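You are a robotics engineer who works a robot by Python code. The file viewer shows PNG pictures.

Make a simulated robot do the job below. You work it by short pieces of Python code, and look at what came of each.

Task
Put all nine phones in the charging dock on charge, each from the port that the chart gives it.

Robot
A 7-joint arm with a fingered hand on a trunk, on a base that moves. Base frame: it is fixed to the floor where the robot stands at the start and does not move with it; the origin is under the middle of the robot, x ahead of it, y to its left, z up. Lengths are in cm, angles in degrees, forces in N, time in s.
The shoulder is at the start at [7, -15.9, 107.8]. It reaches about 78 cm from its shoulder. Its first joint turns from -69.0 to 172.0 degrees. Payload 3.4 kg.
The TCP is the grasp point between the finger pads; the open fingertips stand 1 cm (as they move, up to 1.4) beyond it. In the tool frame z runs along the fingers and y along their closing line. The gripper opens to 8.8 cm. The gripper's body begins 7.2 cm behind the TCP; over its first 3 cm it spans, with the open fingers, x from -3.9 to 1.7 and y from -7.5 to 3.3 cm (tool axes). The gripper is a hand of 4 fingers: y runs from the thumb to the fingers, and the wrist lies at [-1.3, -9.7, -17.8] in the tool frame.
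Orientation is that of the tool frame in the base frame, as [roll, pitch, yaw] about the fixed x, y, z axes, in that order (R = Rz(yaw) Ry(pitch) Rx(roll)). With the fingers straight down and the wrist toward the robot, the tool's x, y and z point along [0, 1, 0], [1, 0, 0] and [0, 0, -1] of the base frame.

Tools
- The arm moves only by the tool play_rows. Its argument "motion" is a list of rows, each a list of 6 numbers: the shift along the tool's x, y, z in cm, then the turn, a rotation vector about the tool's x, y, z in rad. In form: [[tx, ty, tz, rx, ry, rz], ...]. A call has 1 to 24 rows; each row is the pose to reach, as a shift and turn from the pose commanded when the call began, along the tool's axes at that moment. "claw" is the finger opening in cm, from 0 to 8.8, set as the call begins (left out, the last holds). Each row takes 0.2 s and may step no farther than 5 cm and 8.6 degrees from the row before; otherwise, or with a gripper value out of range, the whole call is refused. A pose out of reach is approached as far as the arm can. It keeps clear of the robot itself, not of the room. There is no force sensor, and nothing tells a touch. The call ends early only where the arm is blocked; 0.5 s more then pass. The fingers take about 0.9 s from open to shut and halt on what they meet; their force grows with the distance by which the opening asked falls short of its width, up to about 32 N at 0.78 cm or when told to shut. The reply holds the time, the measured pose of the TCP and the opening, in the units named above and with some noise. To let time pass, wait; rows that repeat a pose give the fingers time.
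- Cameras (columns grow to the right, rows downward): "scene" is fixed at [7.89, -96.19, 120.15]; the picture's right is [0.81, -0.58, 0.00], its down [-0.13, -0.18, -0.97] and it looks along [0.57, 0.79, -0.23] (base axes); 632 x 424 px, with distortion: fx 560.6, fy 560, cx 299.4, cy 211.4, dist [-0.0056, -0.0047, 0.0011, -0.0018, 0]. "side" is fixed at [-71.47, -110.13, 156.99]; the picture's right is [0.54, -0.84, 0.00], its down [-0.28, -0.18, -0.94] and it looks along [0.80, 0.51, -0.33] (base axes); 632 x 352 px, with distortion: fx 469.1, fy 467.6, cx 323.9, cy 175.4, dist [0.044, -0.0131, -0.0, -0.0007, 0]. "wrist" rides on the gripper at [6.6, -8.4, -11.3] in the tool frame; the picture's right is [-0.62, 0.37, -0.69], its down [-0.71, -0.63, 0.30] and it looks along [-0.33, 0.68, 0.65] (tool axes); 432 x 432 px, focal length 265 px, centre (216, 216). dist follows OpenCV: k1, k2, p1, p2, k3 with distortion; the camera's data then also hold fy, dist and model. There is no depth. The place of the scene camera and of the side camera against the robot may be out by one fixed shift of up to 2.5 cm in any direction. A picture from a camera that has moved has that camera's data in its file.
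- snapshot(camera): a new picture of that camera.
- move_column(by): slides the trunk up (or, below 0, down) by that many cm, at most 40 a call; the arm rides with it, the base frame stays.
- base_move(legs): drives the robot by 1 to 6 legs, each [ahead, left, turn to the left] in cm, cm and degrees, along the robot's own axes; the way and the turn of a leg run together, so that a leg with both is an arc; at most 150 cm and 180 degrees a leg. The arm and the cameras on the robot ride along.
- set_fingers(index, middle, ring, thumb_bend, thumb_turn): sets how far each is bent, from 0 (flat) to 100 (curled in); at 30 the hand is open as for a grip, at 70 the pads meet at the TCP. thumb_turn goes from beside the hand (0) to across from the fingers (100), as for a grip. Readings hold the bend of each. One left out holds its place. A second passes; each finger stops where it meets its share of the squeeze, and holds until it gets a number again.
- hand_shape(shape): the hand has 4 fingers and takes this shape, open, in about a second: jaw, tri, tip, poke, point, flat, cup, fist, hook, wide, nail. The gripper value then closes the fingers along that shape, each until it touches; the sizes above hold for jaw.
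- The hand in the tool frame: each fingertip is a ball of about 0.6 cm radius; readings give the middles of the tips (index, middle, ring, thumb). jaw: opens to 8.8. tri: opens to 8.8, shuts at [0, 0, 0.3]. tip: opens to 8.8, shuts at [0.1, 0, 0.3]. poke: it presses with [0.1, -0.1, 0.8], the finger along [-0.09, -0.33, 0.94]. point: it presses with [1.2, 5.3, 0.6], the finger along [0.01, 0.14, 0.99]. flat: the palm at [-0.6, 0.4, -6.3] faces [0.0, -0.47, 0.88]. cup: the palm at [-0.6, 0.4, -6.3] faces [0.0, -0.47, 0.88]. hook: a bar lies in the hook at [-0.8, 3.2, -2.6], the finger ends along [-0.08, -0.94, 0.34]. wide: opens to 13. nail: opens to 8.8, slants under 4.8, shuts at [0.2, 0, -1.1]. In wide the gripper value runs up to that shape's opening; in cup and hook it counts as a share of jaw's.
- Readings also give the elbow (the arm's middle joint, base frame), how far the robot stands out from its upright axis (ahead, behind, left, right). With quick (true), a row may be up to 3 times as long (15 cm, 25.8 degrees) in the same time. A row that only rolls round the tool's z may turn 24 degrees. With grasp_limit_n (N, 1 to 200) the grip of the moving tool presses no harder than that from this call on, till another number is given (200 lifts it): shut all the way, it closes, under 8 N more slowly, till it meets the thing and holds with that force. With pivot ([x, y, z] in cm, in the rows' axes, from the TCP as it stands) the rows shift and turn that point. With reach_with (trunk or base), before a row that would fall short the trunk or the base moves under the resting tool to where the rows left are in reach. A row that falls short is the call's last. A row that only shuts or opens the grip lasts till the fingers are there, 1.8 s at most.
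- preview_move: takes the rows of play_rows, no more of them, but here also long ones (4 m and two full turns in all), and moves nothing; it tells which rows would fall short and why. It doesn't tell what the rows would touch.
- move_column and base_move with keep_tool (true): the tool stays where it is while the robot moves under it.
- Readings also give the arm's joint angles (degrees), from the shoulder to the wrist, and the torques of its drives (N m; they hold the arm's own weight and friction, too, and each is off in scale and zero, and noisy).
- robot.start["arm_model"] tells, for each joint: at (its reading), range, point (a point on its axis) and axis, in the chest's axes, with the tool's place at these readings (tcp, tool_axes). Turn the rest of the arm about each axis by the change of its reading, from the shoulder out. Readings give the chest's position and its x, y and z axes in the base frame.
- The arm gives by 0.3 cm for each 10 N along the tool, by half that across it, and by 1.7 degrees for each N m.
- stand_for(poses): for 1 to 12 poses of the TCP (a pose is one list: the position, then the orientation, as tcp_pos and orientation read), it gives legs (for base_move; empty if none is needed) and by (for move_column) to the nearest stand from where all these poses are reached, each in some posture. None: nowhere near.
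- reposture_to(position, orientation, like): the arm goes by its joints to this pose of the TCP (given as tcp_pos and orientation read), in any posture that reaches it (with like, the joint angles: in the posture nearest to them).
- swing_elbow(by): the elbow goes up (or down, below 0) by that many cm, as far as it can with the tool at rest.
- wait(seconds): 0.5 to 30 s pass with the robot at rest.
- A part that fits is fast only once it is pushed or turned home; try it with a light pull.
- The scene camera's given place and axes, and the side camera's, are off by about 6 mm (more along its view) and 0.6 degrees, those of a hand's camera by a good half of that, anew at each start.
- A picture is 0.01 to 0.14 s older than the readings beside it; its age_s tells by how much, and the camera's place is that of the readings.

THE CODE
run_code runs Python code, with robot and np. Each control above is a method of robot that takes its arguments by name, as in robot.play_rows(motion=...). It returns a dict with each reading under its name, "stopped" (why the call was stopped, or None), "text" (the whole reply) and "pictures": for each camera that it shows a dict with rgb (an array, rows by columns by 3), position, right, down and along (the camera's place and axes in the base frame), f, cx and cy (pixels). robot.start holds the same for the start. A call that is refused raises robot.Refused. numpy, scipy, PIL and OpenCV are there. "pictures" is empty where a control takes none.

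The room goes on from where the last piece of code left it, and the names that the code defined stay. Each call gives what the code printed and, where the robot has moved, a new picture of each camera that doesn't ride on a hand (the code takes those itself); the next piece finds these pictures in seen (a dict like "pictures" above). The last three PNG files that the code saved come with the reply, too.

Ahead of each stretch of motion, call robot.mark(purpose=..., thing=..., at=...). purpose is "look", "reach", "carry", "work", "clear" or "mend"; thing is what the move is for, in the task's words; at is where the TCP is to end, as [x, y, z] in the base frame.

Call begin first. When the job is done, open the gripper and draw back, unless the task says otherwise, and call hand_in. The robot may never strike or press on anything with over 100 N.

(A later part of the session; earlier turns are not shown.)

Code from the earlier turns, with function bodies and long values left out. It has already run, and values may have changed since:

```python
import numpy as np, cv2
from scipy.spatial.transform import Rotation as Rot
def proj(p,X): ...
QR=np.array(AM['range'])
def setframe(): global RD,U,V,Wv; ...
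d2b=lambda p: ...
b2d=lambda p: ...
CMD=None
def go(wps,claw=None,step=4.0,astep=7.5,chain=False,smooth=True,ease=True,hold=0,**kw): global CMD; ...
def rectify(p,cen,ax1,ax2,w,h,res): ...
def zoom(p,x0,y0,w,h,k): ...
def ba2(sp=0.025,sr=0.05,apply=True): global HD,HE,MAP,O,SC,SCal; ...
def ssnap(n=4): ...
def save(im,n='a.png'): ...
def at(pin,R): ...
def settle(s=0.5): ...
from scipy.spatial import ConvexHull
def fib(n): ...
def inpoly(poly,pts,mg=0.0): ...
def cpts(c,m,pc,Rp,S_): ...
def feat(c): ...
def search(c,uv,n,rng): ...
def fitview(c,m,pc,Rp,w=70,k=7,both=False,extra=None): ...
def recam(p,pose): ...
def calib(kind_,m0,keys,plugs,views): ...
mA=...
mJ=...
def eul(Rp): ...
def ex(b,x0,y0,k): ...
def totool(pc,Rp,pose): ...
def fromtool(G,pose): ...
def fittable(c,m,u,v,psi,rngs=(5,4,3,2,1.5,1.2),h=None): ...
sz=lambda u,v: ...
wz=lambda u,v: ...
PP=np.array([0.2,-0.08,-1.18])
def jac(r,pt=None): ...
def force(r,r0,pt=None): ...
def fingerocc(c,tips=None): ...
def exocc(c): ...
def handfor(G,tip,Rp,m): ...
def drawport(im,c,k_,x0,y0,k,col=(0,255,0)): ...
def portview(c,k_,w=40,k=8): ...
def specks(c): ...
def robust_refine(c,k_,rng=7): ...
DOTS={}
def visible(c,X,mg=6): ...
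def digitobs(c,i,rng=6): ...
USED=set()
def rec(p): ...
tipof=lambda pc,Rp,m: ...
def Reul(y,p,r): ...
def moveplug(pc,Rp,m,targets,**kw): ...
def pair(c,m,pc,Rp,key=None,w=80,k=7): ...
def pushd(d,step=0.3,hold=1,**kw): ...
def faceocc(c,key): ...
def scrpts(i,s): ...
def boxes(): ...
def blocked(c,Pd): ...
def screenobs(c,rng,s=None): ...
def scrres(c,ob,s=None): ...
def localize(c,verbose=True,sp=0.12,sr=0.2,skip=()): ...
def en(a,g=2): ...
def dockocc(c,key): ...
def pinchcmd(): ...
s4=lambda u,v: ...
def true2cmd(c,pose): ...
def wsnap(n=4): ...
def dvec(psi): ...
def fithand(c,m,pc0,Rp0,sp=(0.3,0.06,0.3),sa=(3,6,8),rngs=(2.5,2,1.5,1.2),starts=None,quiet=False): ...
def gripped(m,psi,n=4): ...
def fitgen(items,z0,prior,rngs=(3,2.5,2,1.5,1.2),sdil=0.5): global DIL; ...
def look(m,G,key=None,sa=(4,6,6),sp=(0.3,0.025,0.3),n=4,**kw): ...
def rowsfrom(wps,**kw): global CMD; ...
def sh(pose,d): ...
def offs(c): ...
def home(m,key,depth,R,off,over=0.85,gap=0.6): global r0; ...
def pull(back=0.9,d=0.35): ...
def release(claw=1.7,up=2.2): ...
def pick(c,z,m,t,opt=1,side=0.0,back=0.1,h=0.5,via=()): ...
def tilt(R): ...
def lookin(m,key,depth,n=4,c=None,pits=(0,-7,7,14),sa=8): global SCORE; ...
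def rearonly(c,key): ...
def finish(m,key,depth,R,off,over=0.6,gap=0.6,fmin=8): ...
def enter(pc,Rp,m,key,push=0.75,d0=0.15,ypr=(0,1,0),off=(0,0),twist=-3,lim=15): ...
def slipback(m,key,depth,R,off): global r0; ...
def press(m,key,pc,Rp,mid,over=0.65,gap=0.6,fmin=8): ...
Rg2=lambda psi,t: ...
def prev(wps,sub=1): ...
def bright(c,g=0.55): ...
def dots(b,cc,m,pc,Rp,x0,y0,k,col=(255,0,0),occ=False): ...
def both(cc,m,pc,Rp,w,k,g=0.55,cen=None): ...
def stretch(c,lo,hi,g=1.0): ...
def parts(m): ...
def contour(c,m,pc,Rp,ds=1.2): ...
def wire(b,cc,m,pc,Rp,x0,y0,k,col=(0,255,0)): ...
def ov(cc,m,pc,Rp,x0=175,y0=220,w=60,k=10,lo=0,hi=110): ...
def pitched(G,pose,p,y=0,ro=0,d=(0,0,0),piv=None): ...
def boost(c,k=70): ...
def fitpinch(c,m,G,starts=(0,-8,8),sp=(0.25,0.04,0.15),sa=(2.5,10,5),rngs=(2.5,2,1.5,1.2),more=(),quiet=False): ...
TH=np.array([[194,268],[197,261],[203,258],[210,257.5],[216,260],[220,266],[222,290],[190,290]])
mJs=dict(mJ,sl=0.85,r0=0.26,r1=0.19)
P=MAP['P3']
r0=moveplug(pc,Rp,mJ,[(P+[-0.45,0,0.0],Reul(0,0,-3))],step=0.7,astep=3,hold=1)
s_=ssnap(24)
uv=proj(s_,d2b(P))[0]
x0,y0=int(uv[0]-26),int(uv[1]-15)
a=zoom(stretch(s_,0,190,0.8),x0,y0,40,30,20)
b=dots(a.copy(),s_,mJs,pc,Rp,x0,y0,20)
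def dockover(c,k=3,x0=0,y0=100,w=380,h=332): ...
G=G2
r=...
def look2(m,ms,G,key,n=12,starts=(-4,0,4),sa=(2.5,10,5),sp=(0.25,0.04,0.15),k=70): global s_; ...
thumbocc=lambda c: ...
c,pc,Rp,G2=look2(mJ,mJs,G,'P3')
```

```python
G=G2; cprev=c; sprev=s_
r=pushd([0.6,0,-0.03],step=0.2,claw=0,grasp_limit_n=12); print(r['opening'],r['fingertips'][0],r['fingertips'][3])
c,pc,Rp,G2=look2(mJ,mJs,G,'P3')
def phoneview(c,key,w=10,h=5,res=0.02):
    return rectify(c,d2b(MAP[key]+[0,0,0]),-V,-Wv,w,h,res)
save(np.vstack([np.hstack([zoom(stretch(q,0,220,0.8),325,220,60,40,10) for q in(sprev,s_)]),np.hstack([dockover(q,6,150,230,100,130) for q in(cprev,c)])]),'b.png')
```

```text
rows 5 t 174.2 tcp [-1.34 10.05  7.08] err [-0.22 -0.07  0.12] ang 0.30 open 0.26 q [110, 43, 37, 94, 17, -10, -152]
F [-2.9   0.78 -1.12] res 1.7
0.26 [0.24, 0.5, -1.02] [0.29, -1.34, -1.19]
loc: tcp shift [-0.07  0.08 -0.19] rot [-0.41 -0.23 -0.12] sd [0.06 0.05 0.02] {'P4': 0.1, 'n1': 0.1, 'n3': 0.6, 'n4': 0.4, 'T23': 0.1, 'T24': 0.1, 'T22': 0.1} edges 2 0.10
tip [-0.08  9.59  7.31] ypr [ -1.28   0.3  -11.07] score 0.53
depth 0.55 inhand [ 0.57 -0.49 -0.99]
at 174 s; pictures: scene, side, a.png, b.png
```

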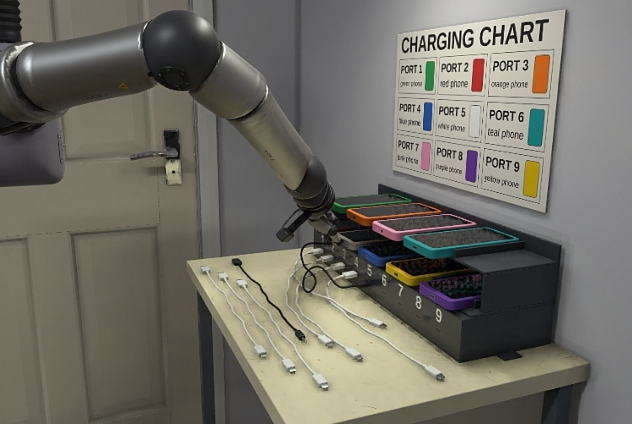

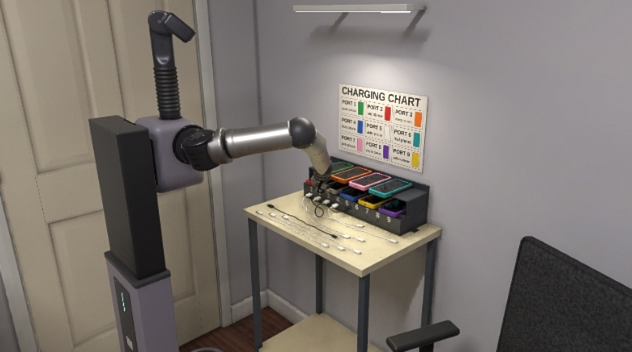

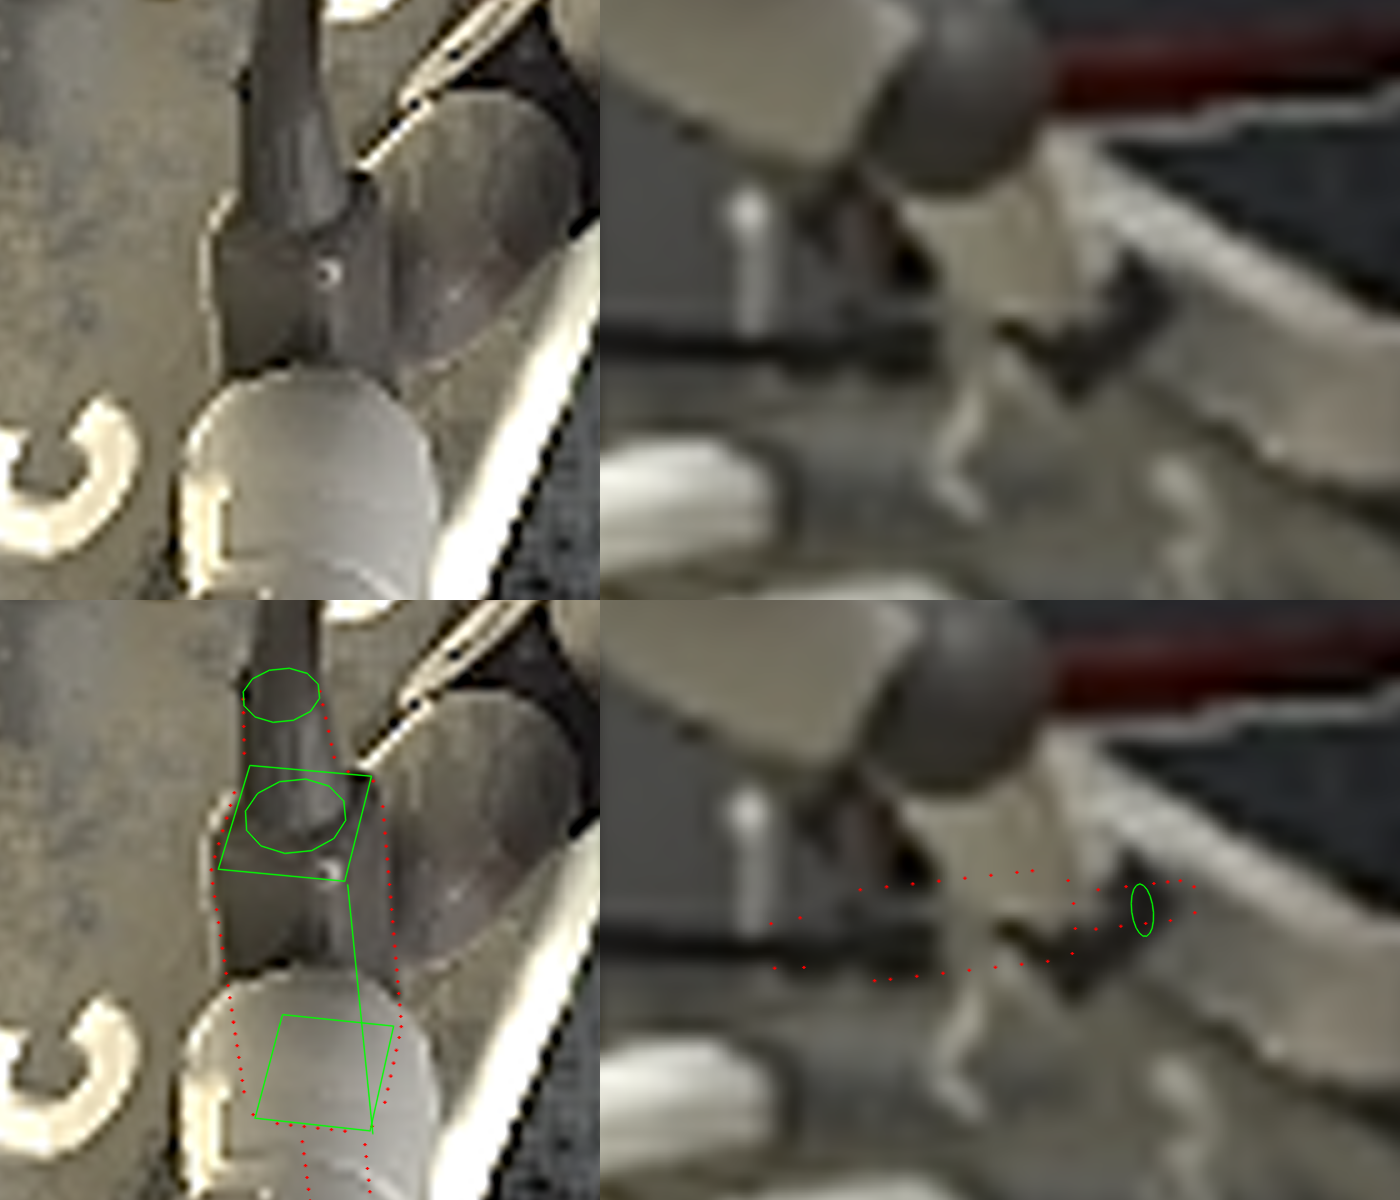

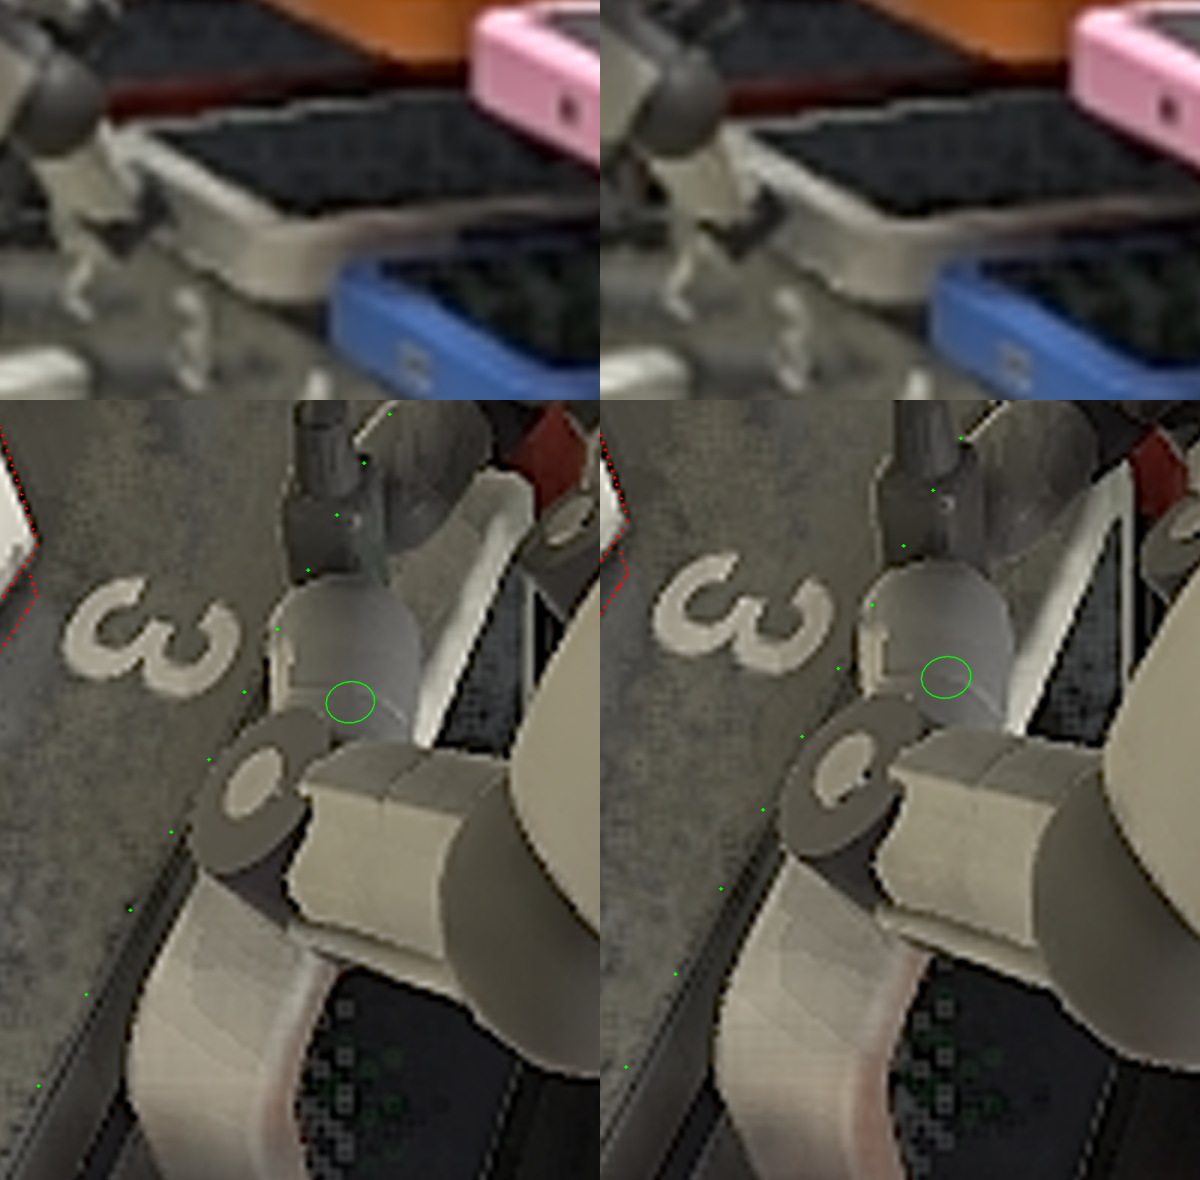

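```python
G=G2; cprev=c; sprev=s_
R=Rot.from_euler('z',1.5,degrees=True).as_matrix()@CMD[1]
r=go([at(pinchcmd()+[1.25,0,0],R)],step=0.25,hold=1,ease=False,chain=True,claw=0,grasp_limit_n=15); print('F',force(r,r0,PP),r['opening'],r['fingertips'][0],r['fingertips'][3])
c,pc,Rp,G2=look2(mJ,mJs,G,'P3',sp=(0.4,0.04,0.15))
save(np.vstack([np.hstack([zoom(stretch(q,0,220,0.8),325,220,60,40,10) for q in(sprev,s_)]),np.hstack([dockover(q,6,150,230,100,130) for q in(cprev,c)])]),'b.png')
```

```text
rows 6 t 175.7 tcp [-0.25 10.17  7.06] err [-0.38  0.03  0.1 ] ang 0.51 open 0.23 q [108, 42, 37, 90, 17, -13, -152]
F (array([-9.69, -2.45, -0.74]), np.float64(1.6023011076709188)) 0.23 [0.34, 0.39, -1.03] [0.32, -1.21, -1.16]
loc: tcp shift [-0.17 -0.09 -0.13] rot [-0.22 -0.07 -0.14] sd [0.04 0.04 0.02] {'P1': 0.2, 'P4': 0.1, 'n1': 0.2, 'n2': 0.4, 'n3': 0.7, 'n4': 0.7, 'T23': 0.1, 'T24': 0.2, 'T21': 0.3} edges 9 0.42
tip [0.59 9.55 7.27] ypr [ -0.61  -2.43 -11.66] score 0.36
depth 1.22 inhand [ 0.82 -0.48 -1.22]
at 176 s; pictures: scene, side, a.png, b.png
```

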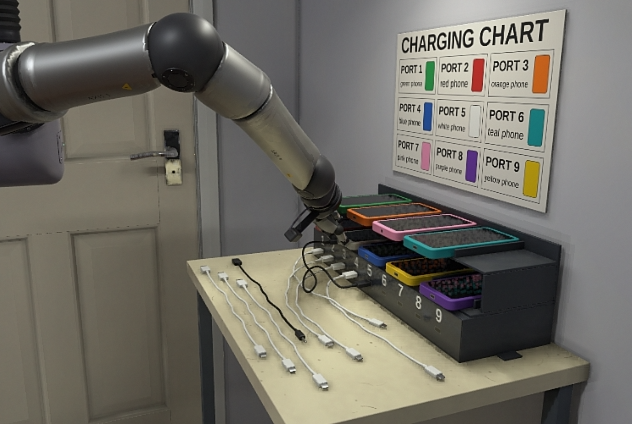

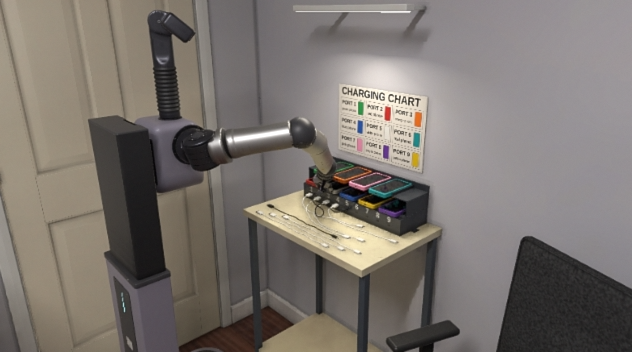

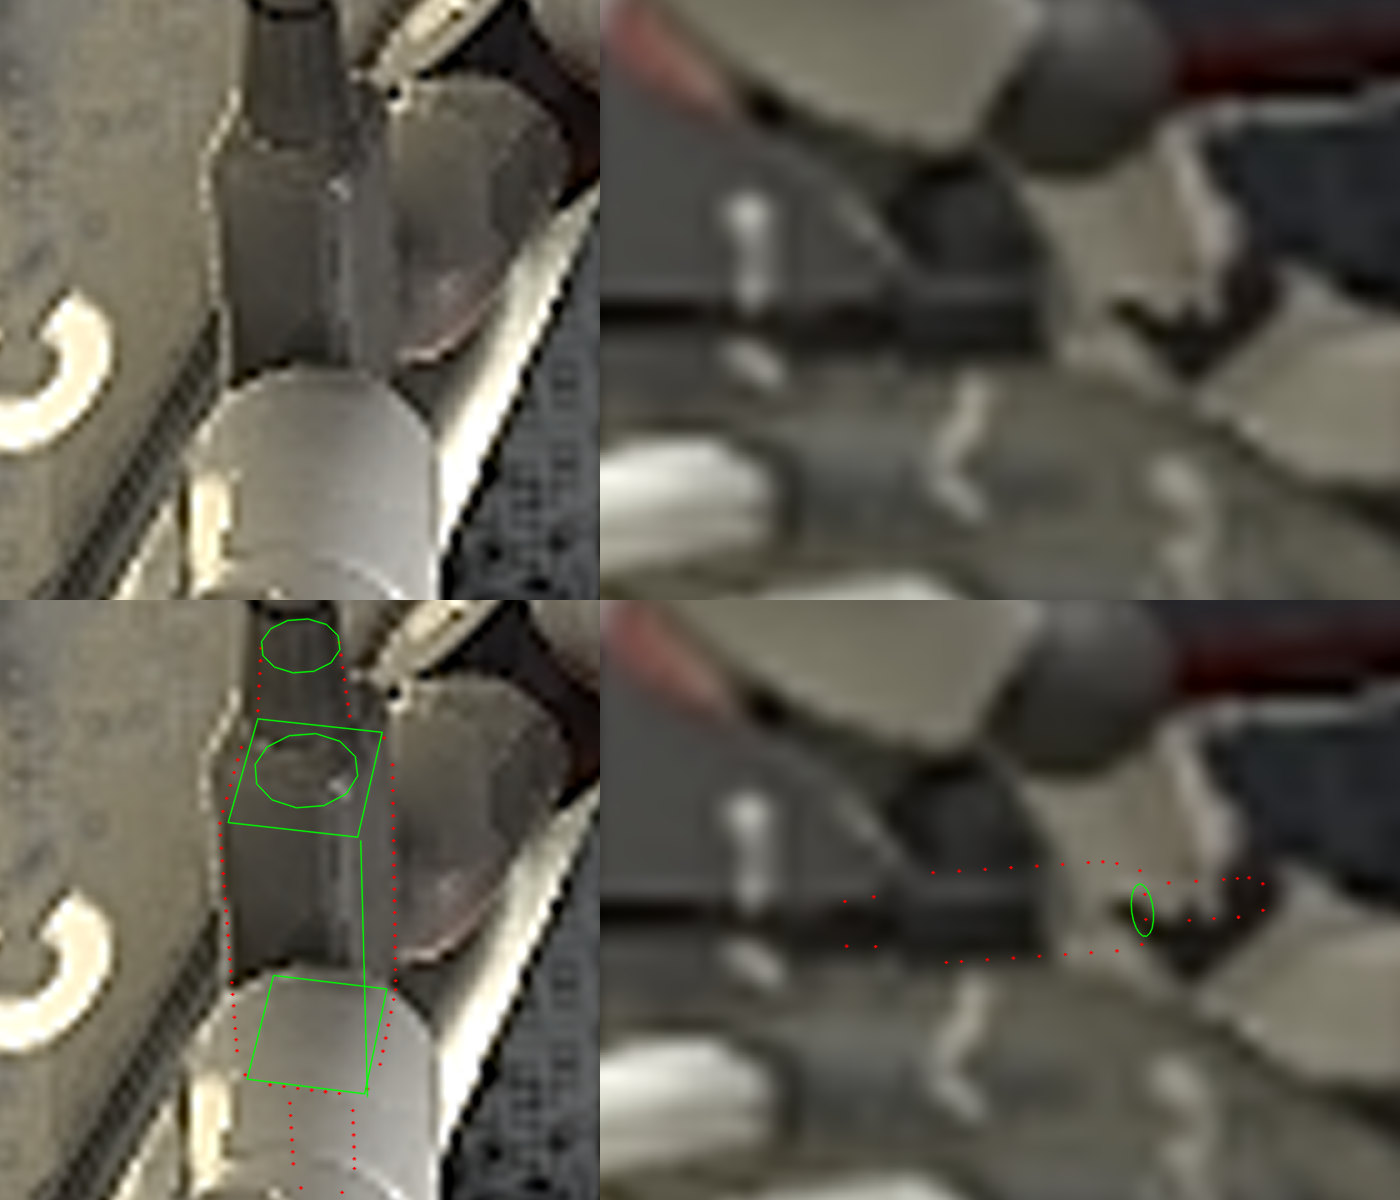

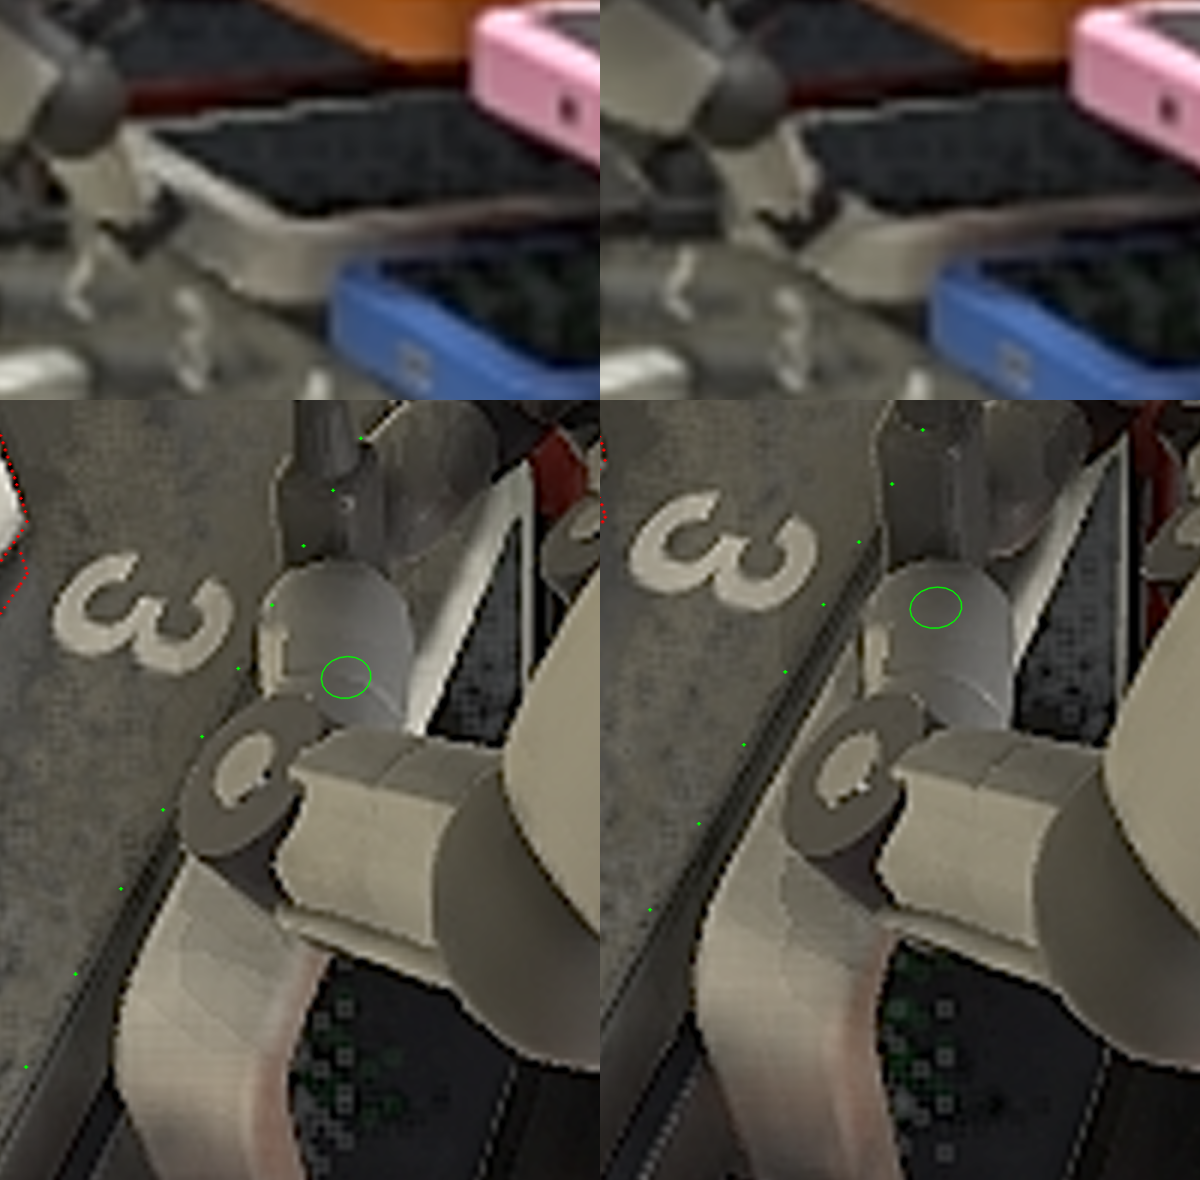

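```python
def thumbocc(c):
    x,R=c['pose']; ut=proj(c,x+c['tips'][3]@R.T)[0]
    return ut+np.array([[-14,6],[-13,-4],[-7,-11],[1,-12.5],[9,-9],[13,-2],[13,17],[29,18],[33,0],[42,-16],[120,-60],[120,80],[-30,80],[-30,24],[-14,12]])
def view2(c,ms,pc,Rp,key,hi=None,name='a.png'):
    global s_
    hi=hi or (110 if ms['l']>1.2 else 255)
    s_=ssnap(12); uv=proj(s_,d2b(MAP[key]))[0]; x0,y0=int(uv[0]-26),int(uv[1]-15); a=zoom(stretch(s_,0,220,0.8),x0,y0,40,30,20); b=dots(a.copy(),s_,ms,pc,Rp,x0,y0,20); drawport(b,s_,key,x0,y0,20)
    uv=proj(c,pc-0.3*Rp[:,0])[0]
    save(np.hstack([ov(c,ms,pc,Rp,x0=int(uv[0]-37),y0=int(uv[1]-37),w=75,k=8,hi=hi),np.vstack([a,b])]),name)
c['occ']=[thumbocc(c)]
for d in (0.7,0.85,1.0,1.15):
    _,pc_,Rp_,_=lookin(mJs,'P3',[d],c=c,pits=(0,-5))
c,pc,Rp,G2=lookin(mJs,'P3',[0.7,0.85,1.0,1.15],c=c,pits=(0,-5)); view2(c,mJs,pc,Rp,'P3')
x,R=c['pose']; print(b2d(x+c['tips'][[0,3]]@R.T))
```

```text
depth 0.98 tip [0.35 9.6  7.3 ] ypr [-1.62 -0.87 -3.73] rear [-3.11  9.7   7.36] score 0.46
depth 0.99 tip [0.36 9.6  7.31] ypr [-1.81 -0.71 -3.98] rear [-3.1   9.71  7.35] score 0.47
depth 1.02 tip [0.39 9.59 7.3 ] ypr [-2.48 -0.53 -3.95] rear [-3.07  9.74  7.33] score 0.47
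depth 1.07 tip [0.43 9.56 7.32] ypr [-3.47 -0.   -3.69] rear [-3.02  9.77  7.32] score 0.47
depth 1.07 tip [0.43 9.56 7.32] ypr [-3.47 -0.   -3.69] rear [-3.02  9.77  7.32] score 0.47
[[-1.33 10.44  7.54]
 [-1.38  8.84  7.61]]
at 176 s; pictures: a.png
```

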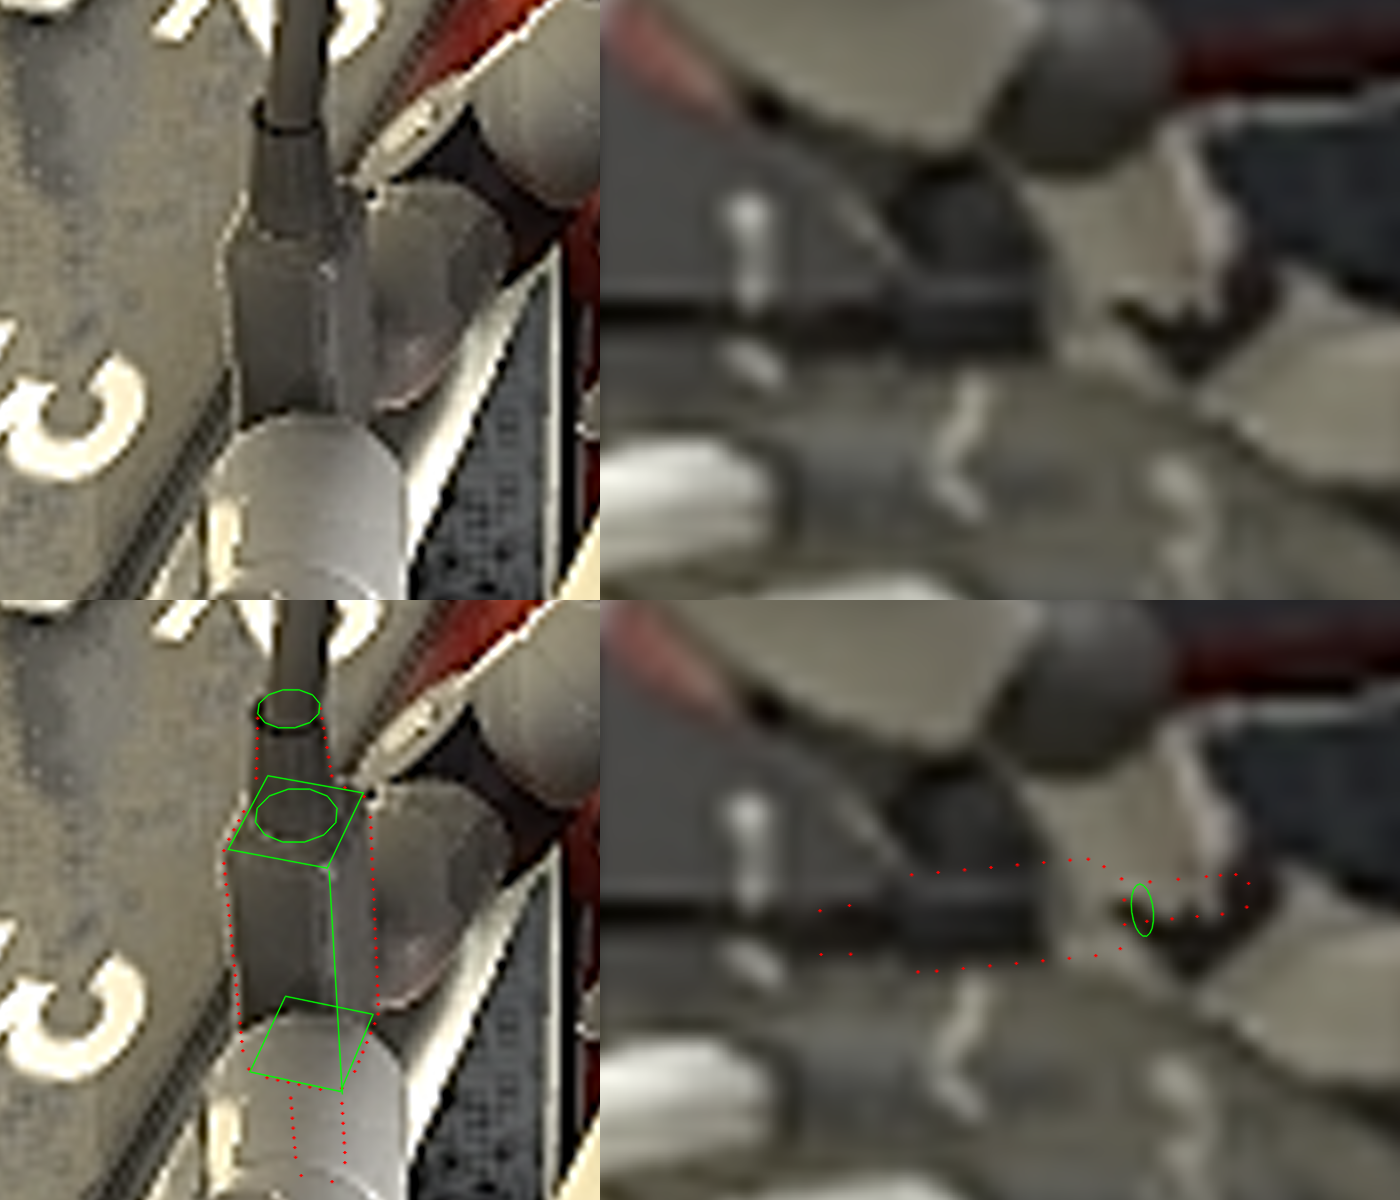

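```python
def seeplug(ms,key,depths,n=10,pits=(0,-5,5)):
    c=localize(wsnap(n),sr=0.3); c['occ']=[thumbocc(c)]
    if ms['l']>1.2: boost(c)
    c=faceocc2(c,key); c,pc,Rp,_=lookin(ms,key,depths,c=c,pits=pits); x,R=c['pose']; tp=b2d(x+c['tips'][[0,3]]@R.T); print('tips',tp.round(2).tolist()); return c,pc,Rp,tp.mean(0)
def faceocc2(c,key):
    X=d2b(MAP[key]); P=np.array([X+a*V+b*U+h*Wv for a in(-0.45,0.45) for b in(0.1,1.6) for h in(-0.2,0.2)]); uv=proj(c,P); c['occ'].append(uv[ConvexHull(uv).vertices]); return c
def slip2(ms,key,depth,off,R=None):
    global r0
    P=MAP[key]; p=pinchcmd(); rear=P[0]+depth-ms['l']-ms['L']; tg=np.array([rear-0.8,P[1],P[2]+0.0])+off; R=CMD[1] if R is None else R
    r=go([at(p+[-0.4,(tg[1]-p[1])*0.6,0],CMD[1]),at(tg,R)],claw=ms['W']+0.9,step=0.7,astep=4,chain=True,hold=1); r0=r
    return seeplug(ms,key,[depth-0.15,depth+0.05])
OFF=offs(cprev); print(OFF,offs(c))
OFF=np.array([0.1,0.0,0.08])
c,pc,Rp,mid=slip2(mJs,'P3',1.0,OFF); view2(c,mJs,pc,Rp,'P3'); print(offs(c))
```

```text
[ 0.29 -0.01  0.06] [0.54 0.07 0.02]
rows 6 t 177.2 tcp [-2.83  9.82  6.6 ] err [0.06 0.13 0.06] ang 0.42 open 1.91 q [110, 47, 37, 97, 15, -10, -154]
loc: tcp shift [-0.07 -0.1  -0.18] rot [-0.54 -0.19 -0.3 ] sd [0.07 0.1  0.03] {'P4': 0.1, 'n1': 0.2, 'n4': 0.5, 'T23': 0.1, 'T24': 0.1} edges 0 
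depth 1.05 tip [0.42 9.61 7.24] ypr [ 2.14 -0.06 -0.31] rear [-3.04  9.48  7.25] score 0.43
tips [[-3.65, 11.28, 7.11], [-3.73, 8.05, 7.11]]
[ 0.   -0.02  0.11]
at 177 s; pictures: scene, side, a.png
```

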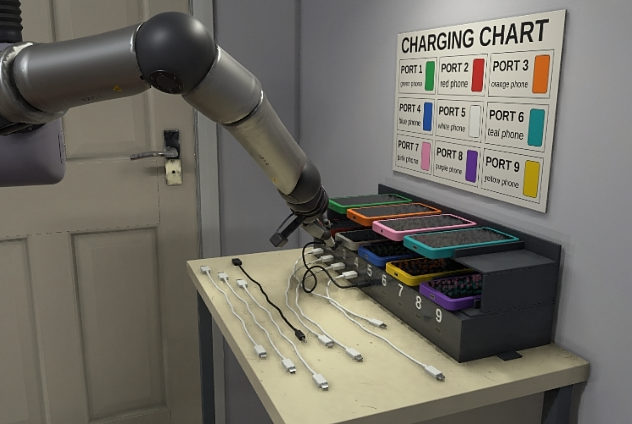

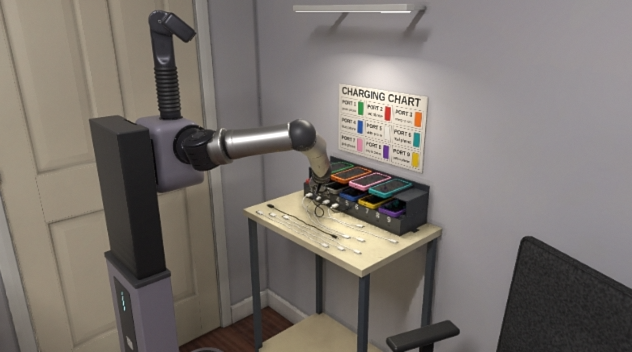

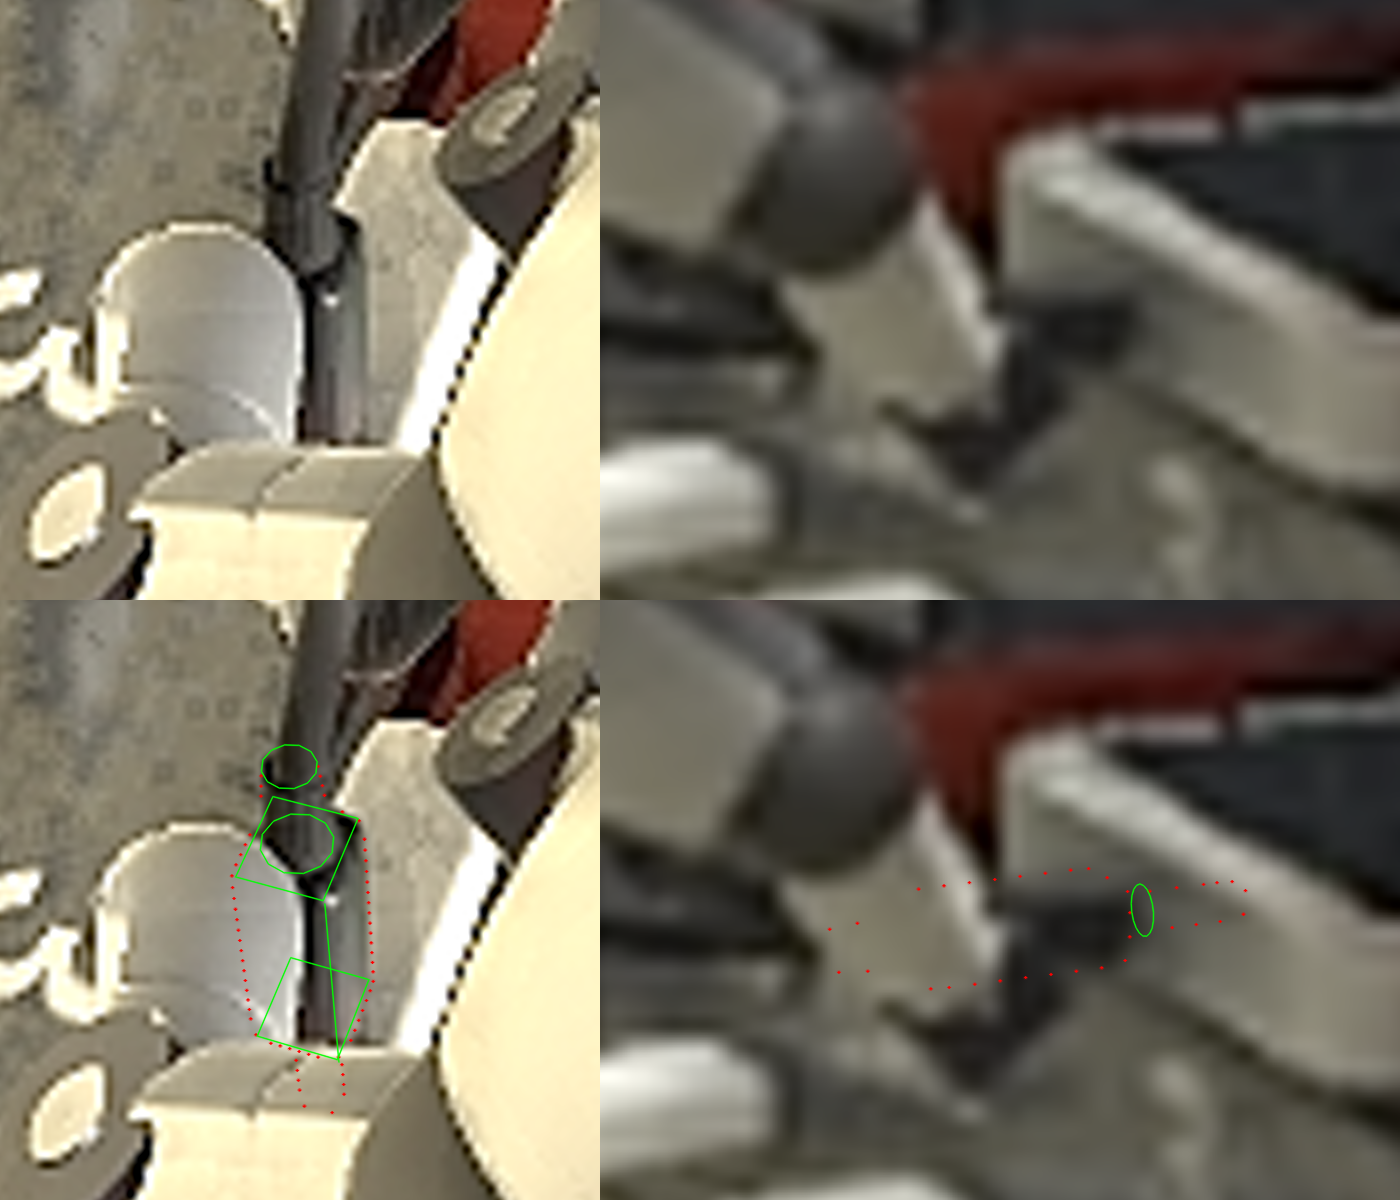

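```python
def press2(ms,key,mid,over=0.7,gap=0.2,stand=0.4):
    P=MAP[key]; s=CMD; d1=np.array([P[0]-ms['L']-stand+over-mid[0],P[1]-mid[1],P[2]-0.03-mid[2]]); n=int(np.ceil(d1[0]/0.3)); d0=d1*[0,1,1]
    r=rowsfrom([sh(s,d0*0.6),sh(s,d0)]+[sh(s,[d1[0]*(i+1)/n,*d1[1:]]) for i in range(n)]+[sh(s,d1)],claw=gap,grasp_limit_n=25); F,_=force(r,r0,PP); print('pressed F',F,'open',r['opening'])
    c,pc,Rp,mid=seeplug(ms,key,[ms['l']-0.25,ms['l']-0.03]); print('tips behind home shoulders by %.2f'%(P[0]-ms['L']-mid[0])); return c,pc,Rp,mid,F
c,pc,Rp,mid,F=press2(mJs,'P3',mid); view2(c,mJs,pc,Rp,'P3')
```

```text
pressed F [-13.96  -0.19  -0.41] open 0.21
loc: tcp shift [-0.04 -0.05 -0.19] rot [-0.46 -0.12 -0.29] sd [0.07 0.1  0.04] {'P4': 0.1, 'n1': 0.1, 'n4': 0.6, 'T23': 0.1, 'T24': 0.1} edges 0 
depth 1.27 tip [0.64 9.56 7.05] ypr [-0.73 -6.95 -1.02] rear [-2.8   9.6   7.47] score 0.26
tips [[-3.45, 10.08, 7.28], [-3.43, 8.92, 7.3]]
tips behind home shoulders by 0.69
at 180 s; pictures: scene, side, a.png
```

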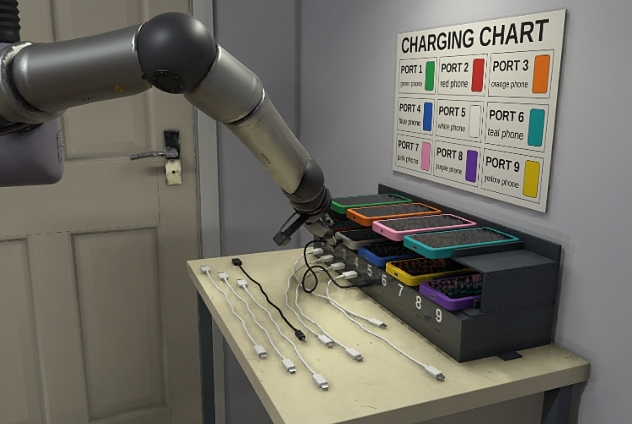

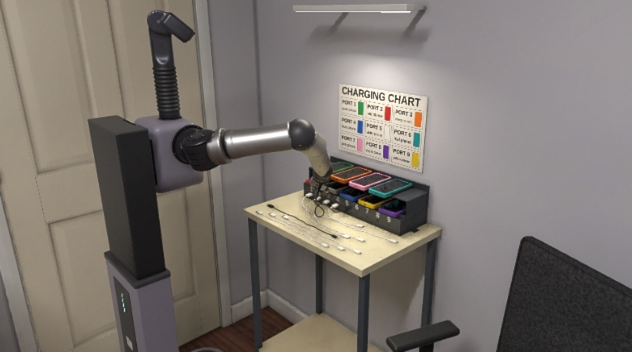

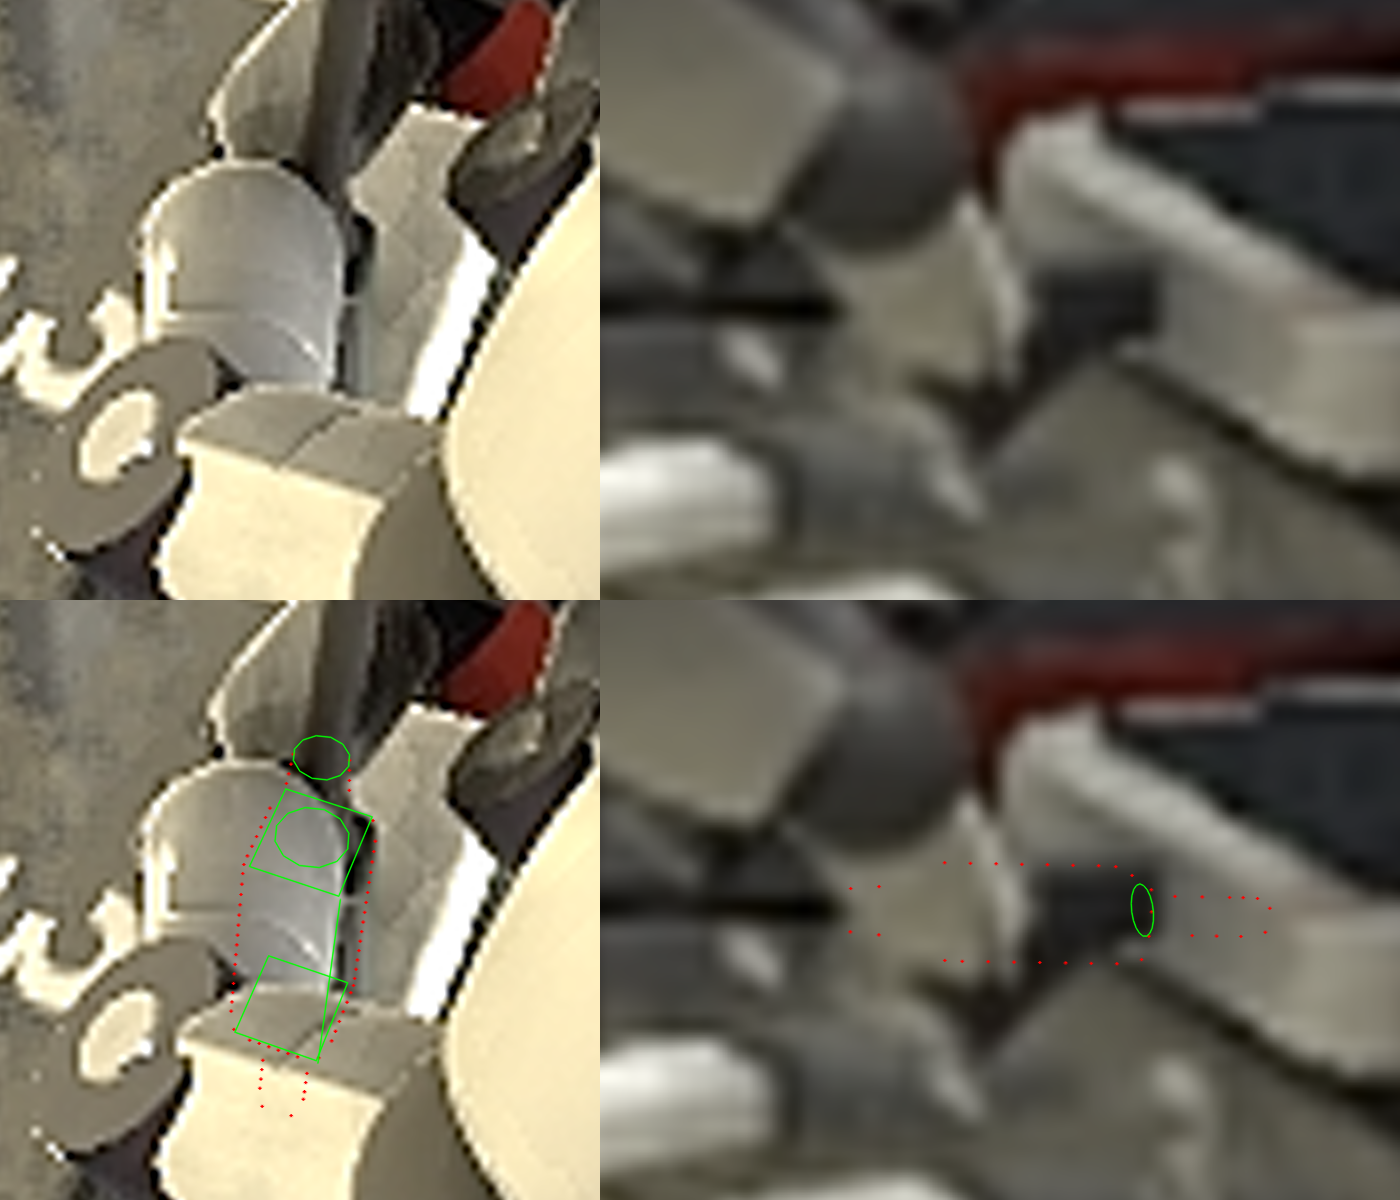

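```python
sprev=s_; cprev=c
r=pull(0.85,0.25)
c,pc,Rp,mid=seeplug(mJs,'P3',[1.1,1.32]); view2(c,mJs,pc,Rp,'P3')
save(np.vstack([np.hstack([zoom(stretch(q,0,220,0.8),325,220,60,40,10) for q in(sprev,s_)]),np.hstack([dockover(q,6,150,230,100,130) for q in(cprev,c)])]),'b.png')
```

```text
pull F [ 1.34  1.   -1.56] open 0.03
loc: tcp shift [-0.12  0.05 -0.17] rot [-0.68 -0.08 -0.21] sd [0.07 0.08 0.03] {'P4': 0.1, 'n1': 0.1, 'n4': 0.5, 'T23': 0.2, 'T24': 0.3} edges 0 
depth 1.23 tip [0.6  9.6  7.19] ypr [ 0.54 -3.41  0.02] rear [-2.86  9.57  7.4 ] score 0.30
tips [[-3.6, 10.04, 7.1], [-3.71, 8.69, 7.33]]
at 182 s; pictures: scene, side, a.png, b.png
```

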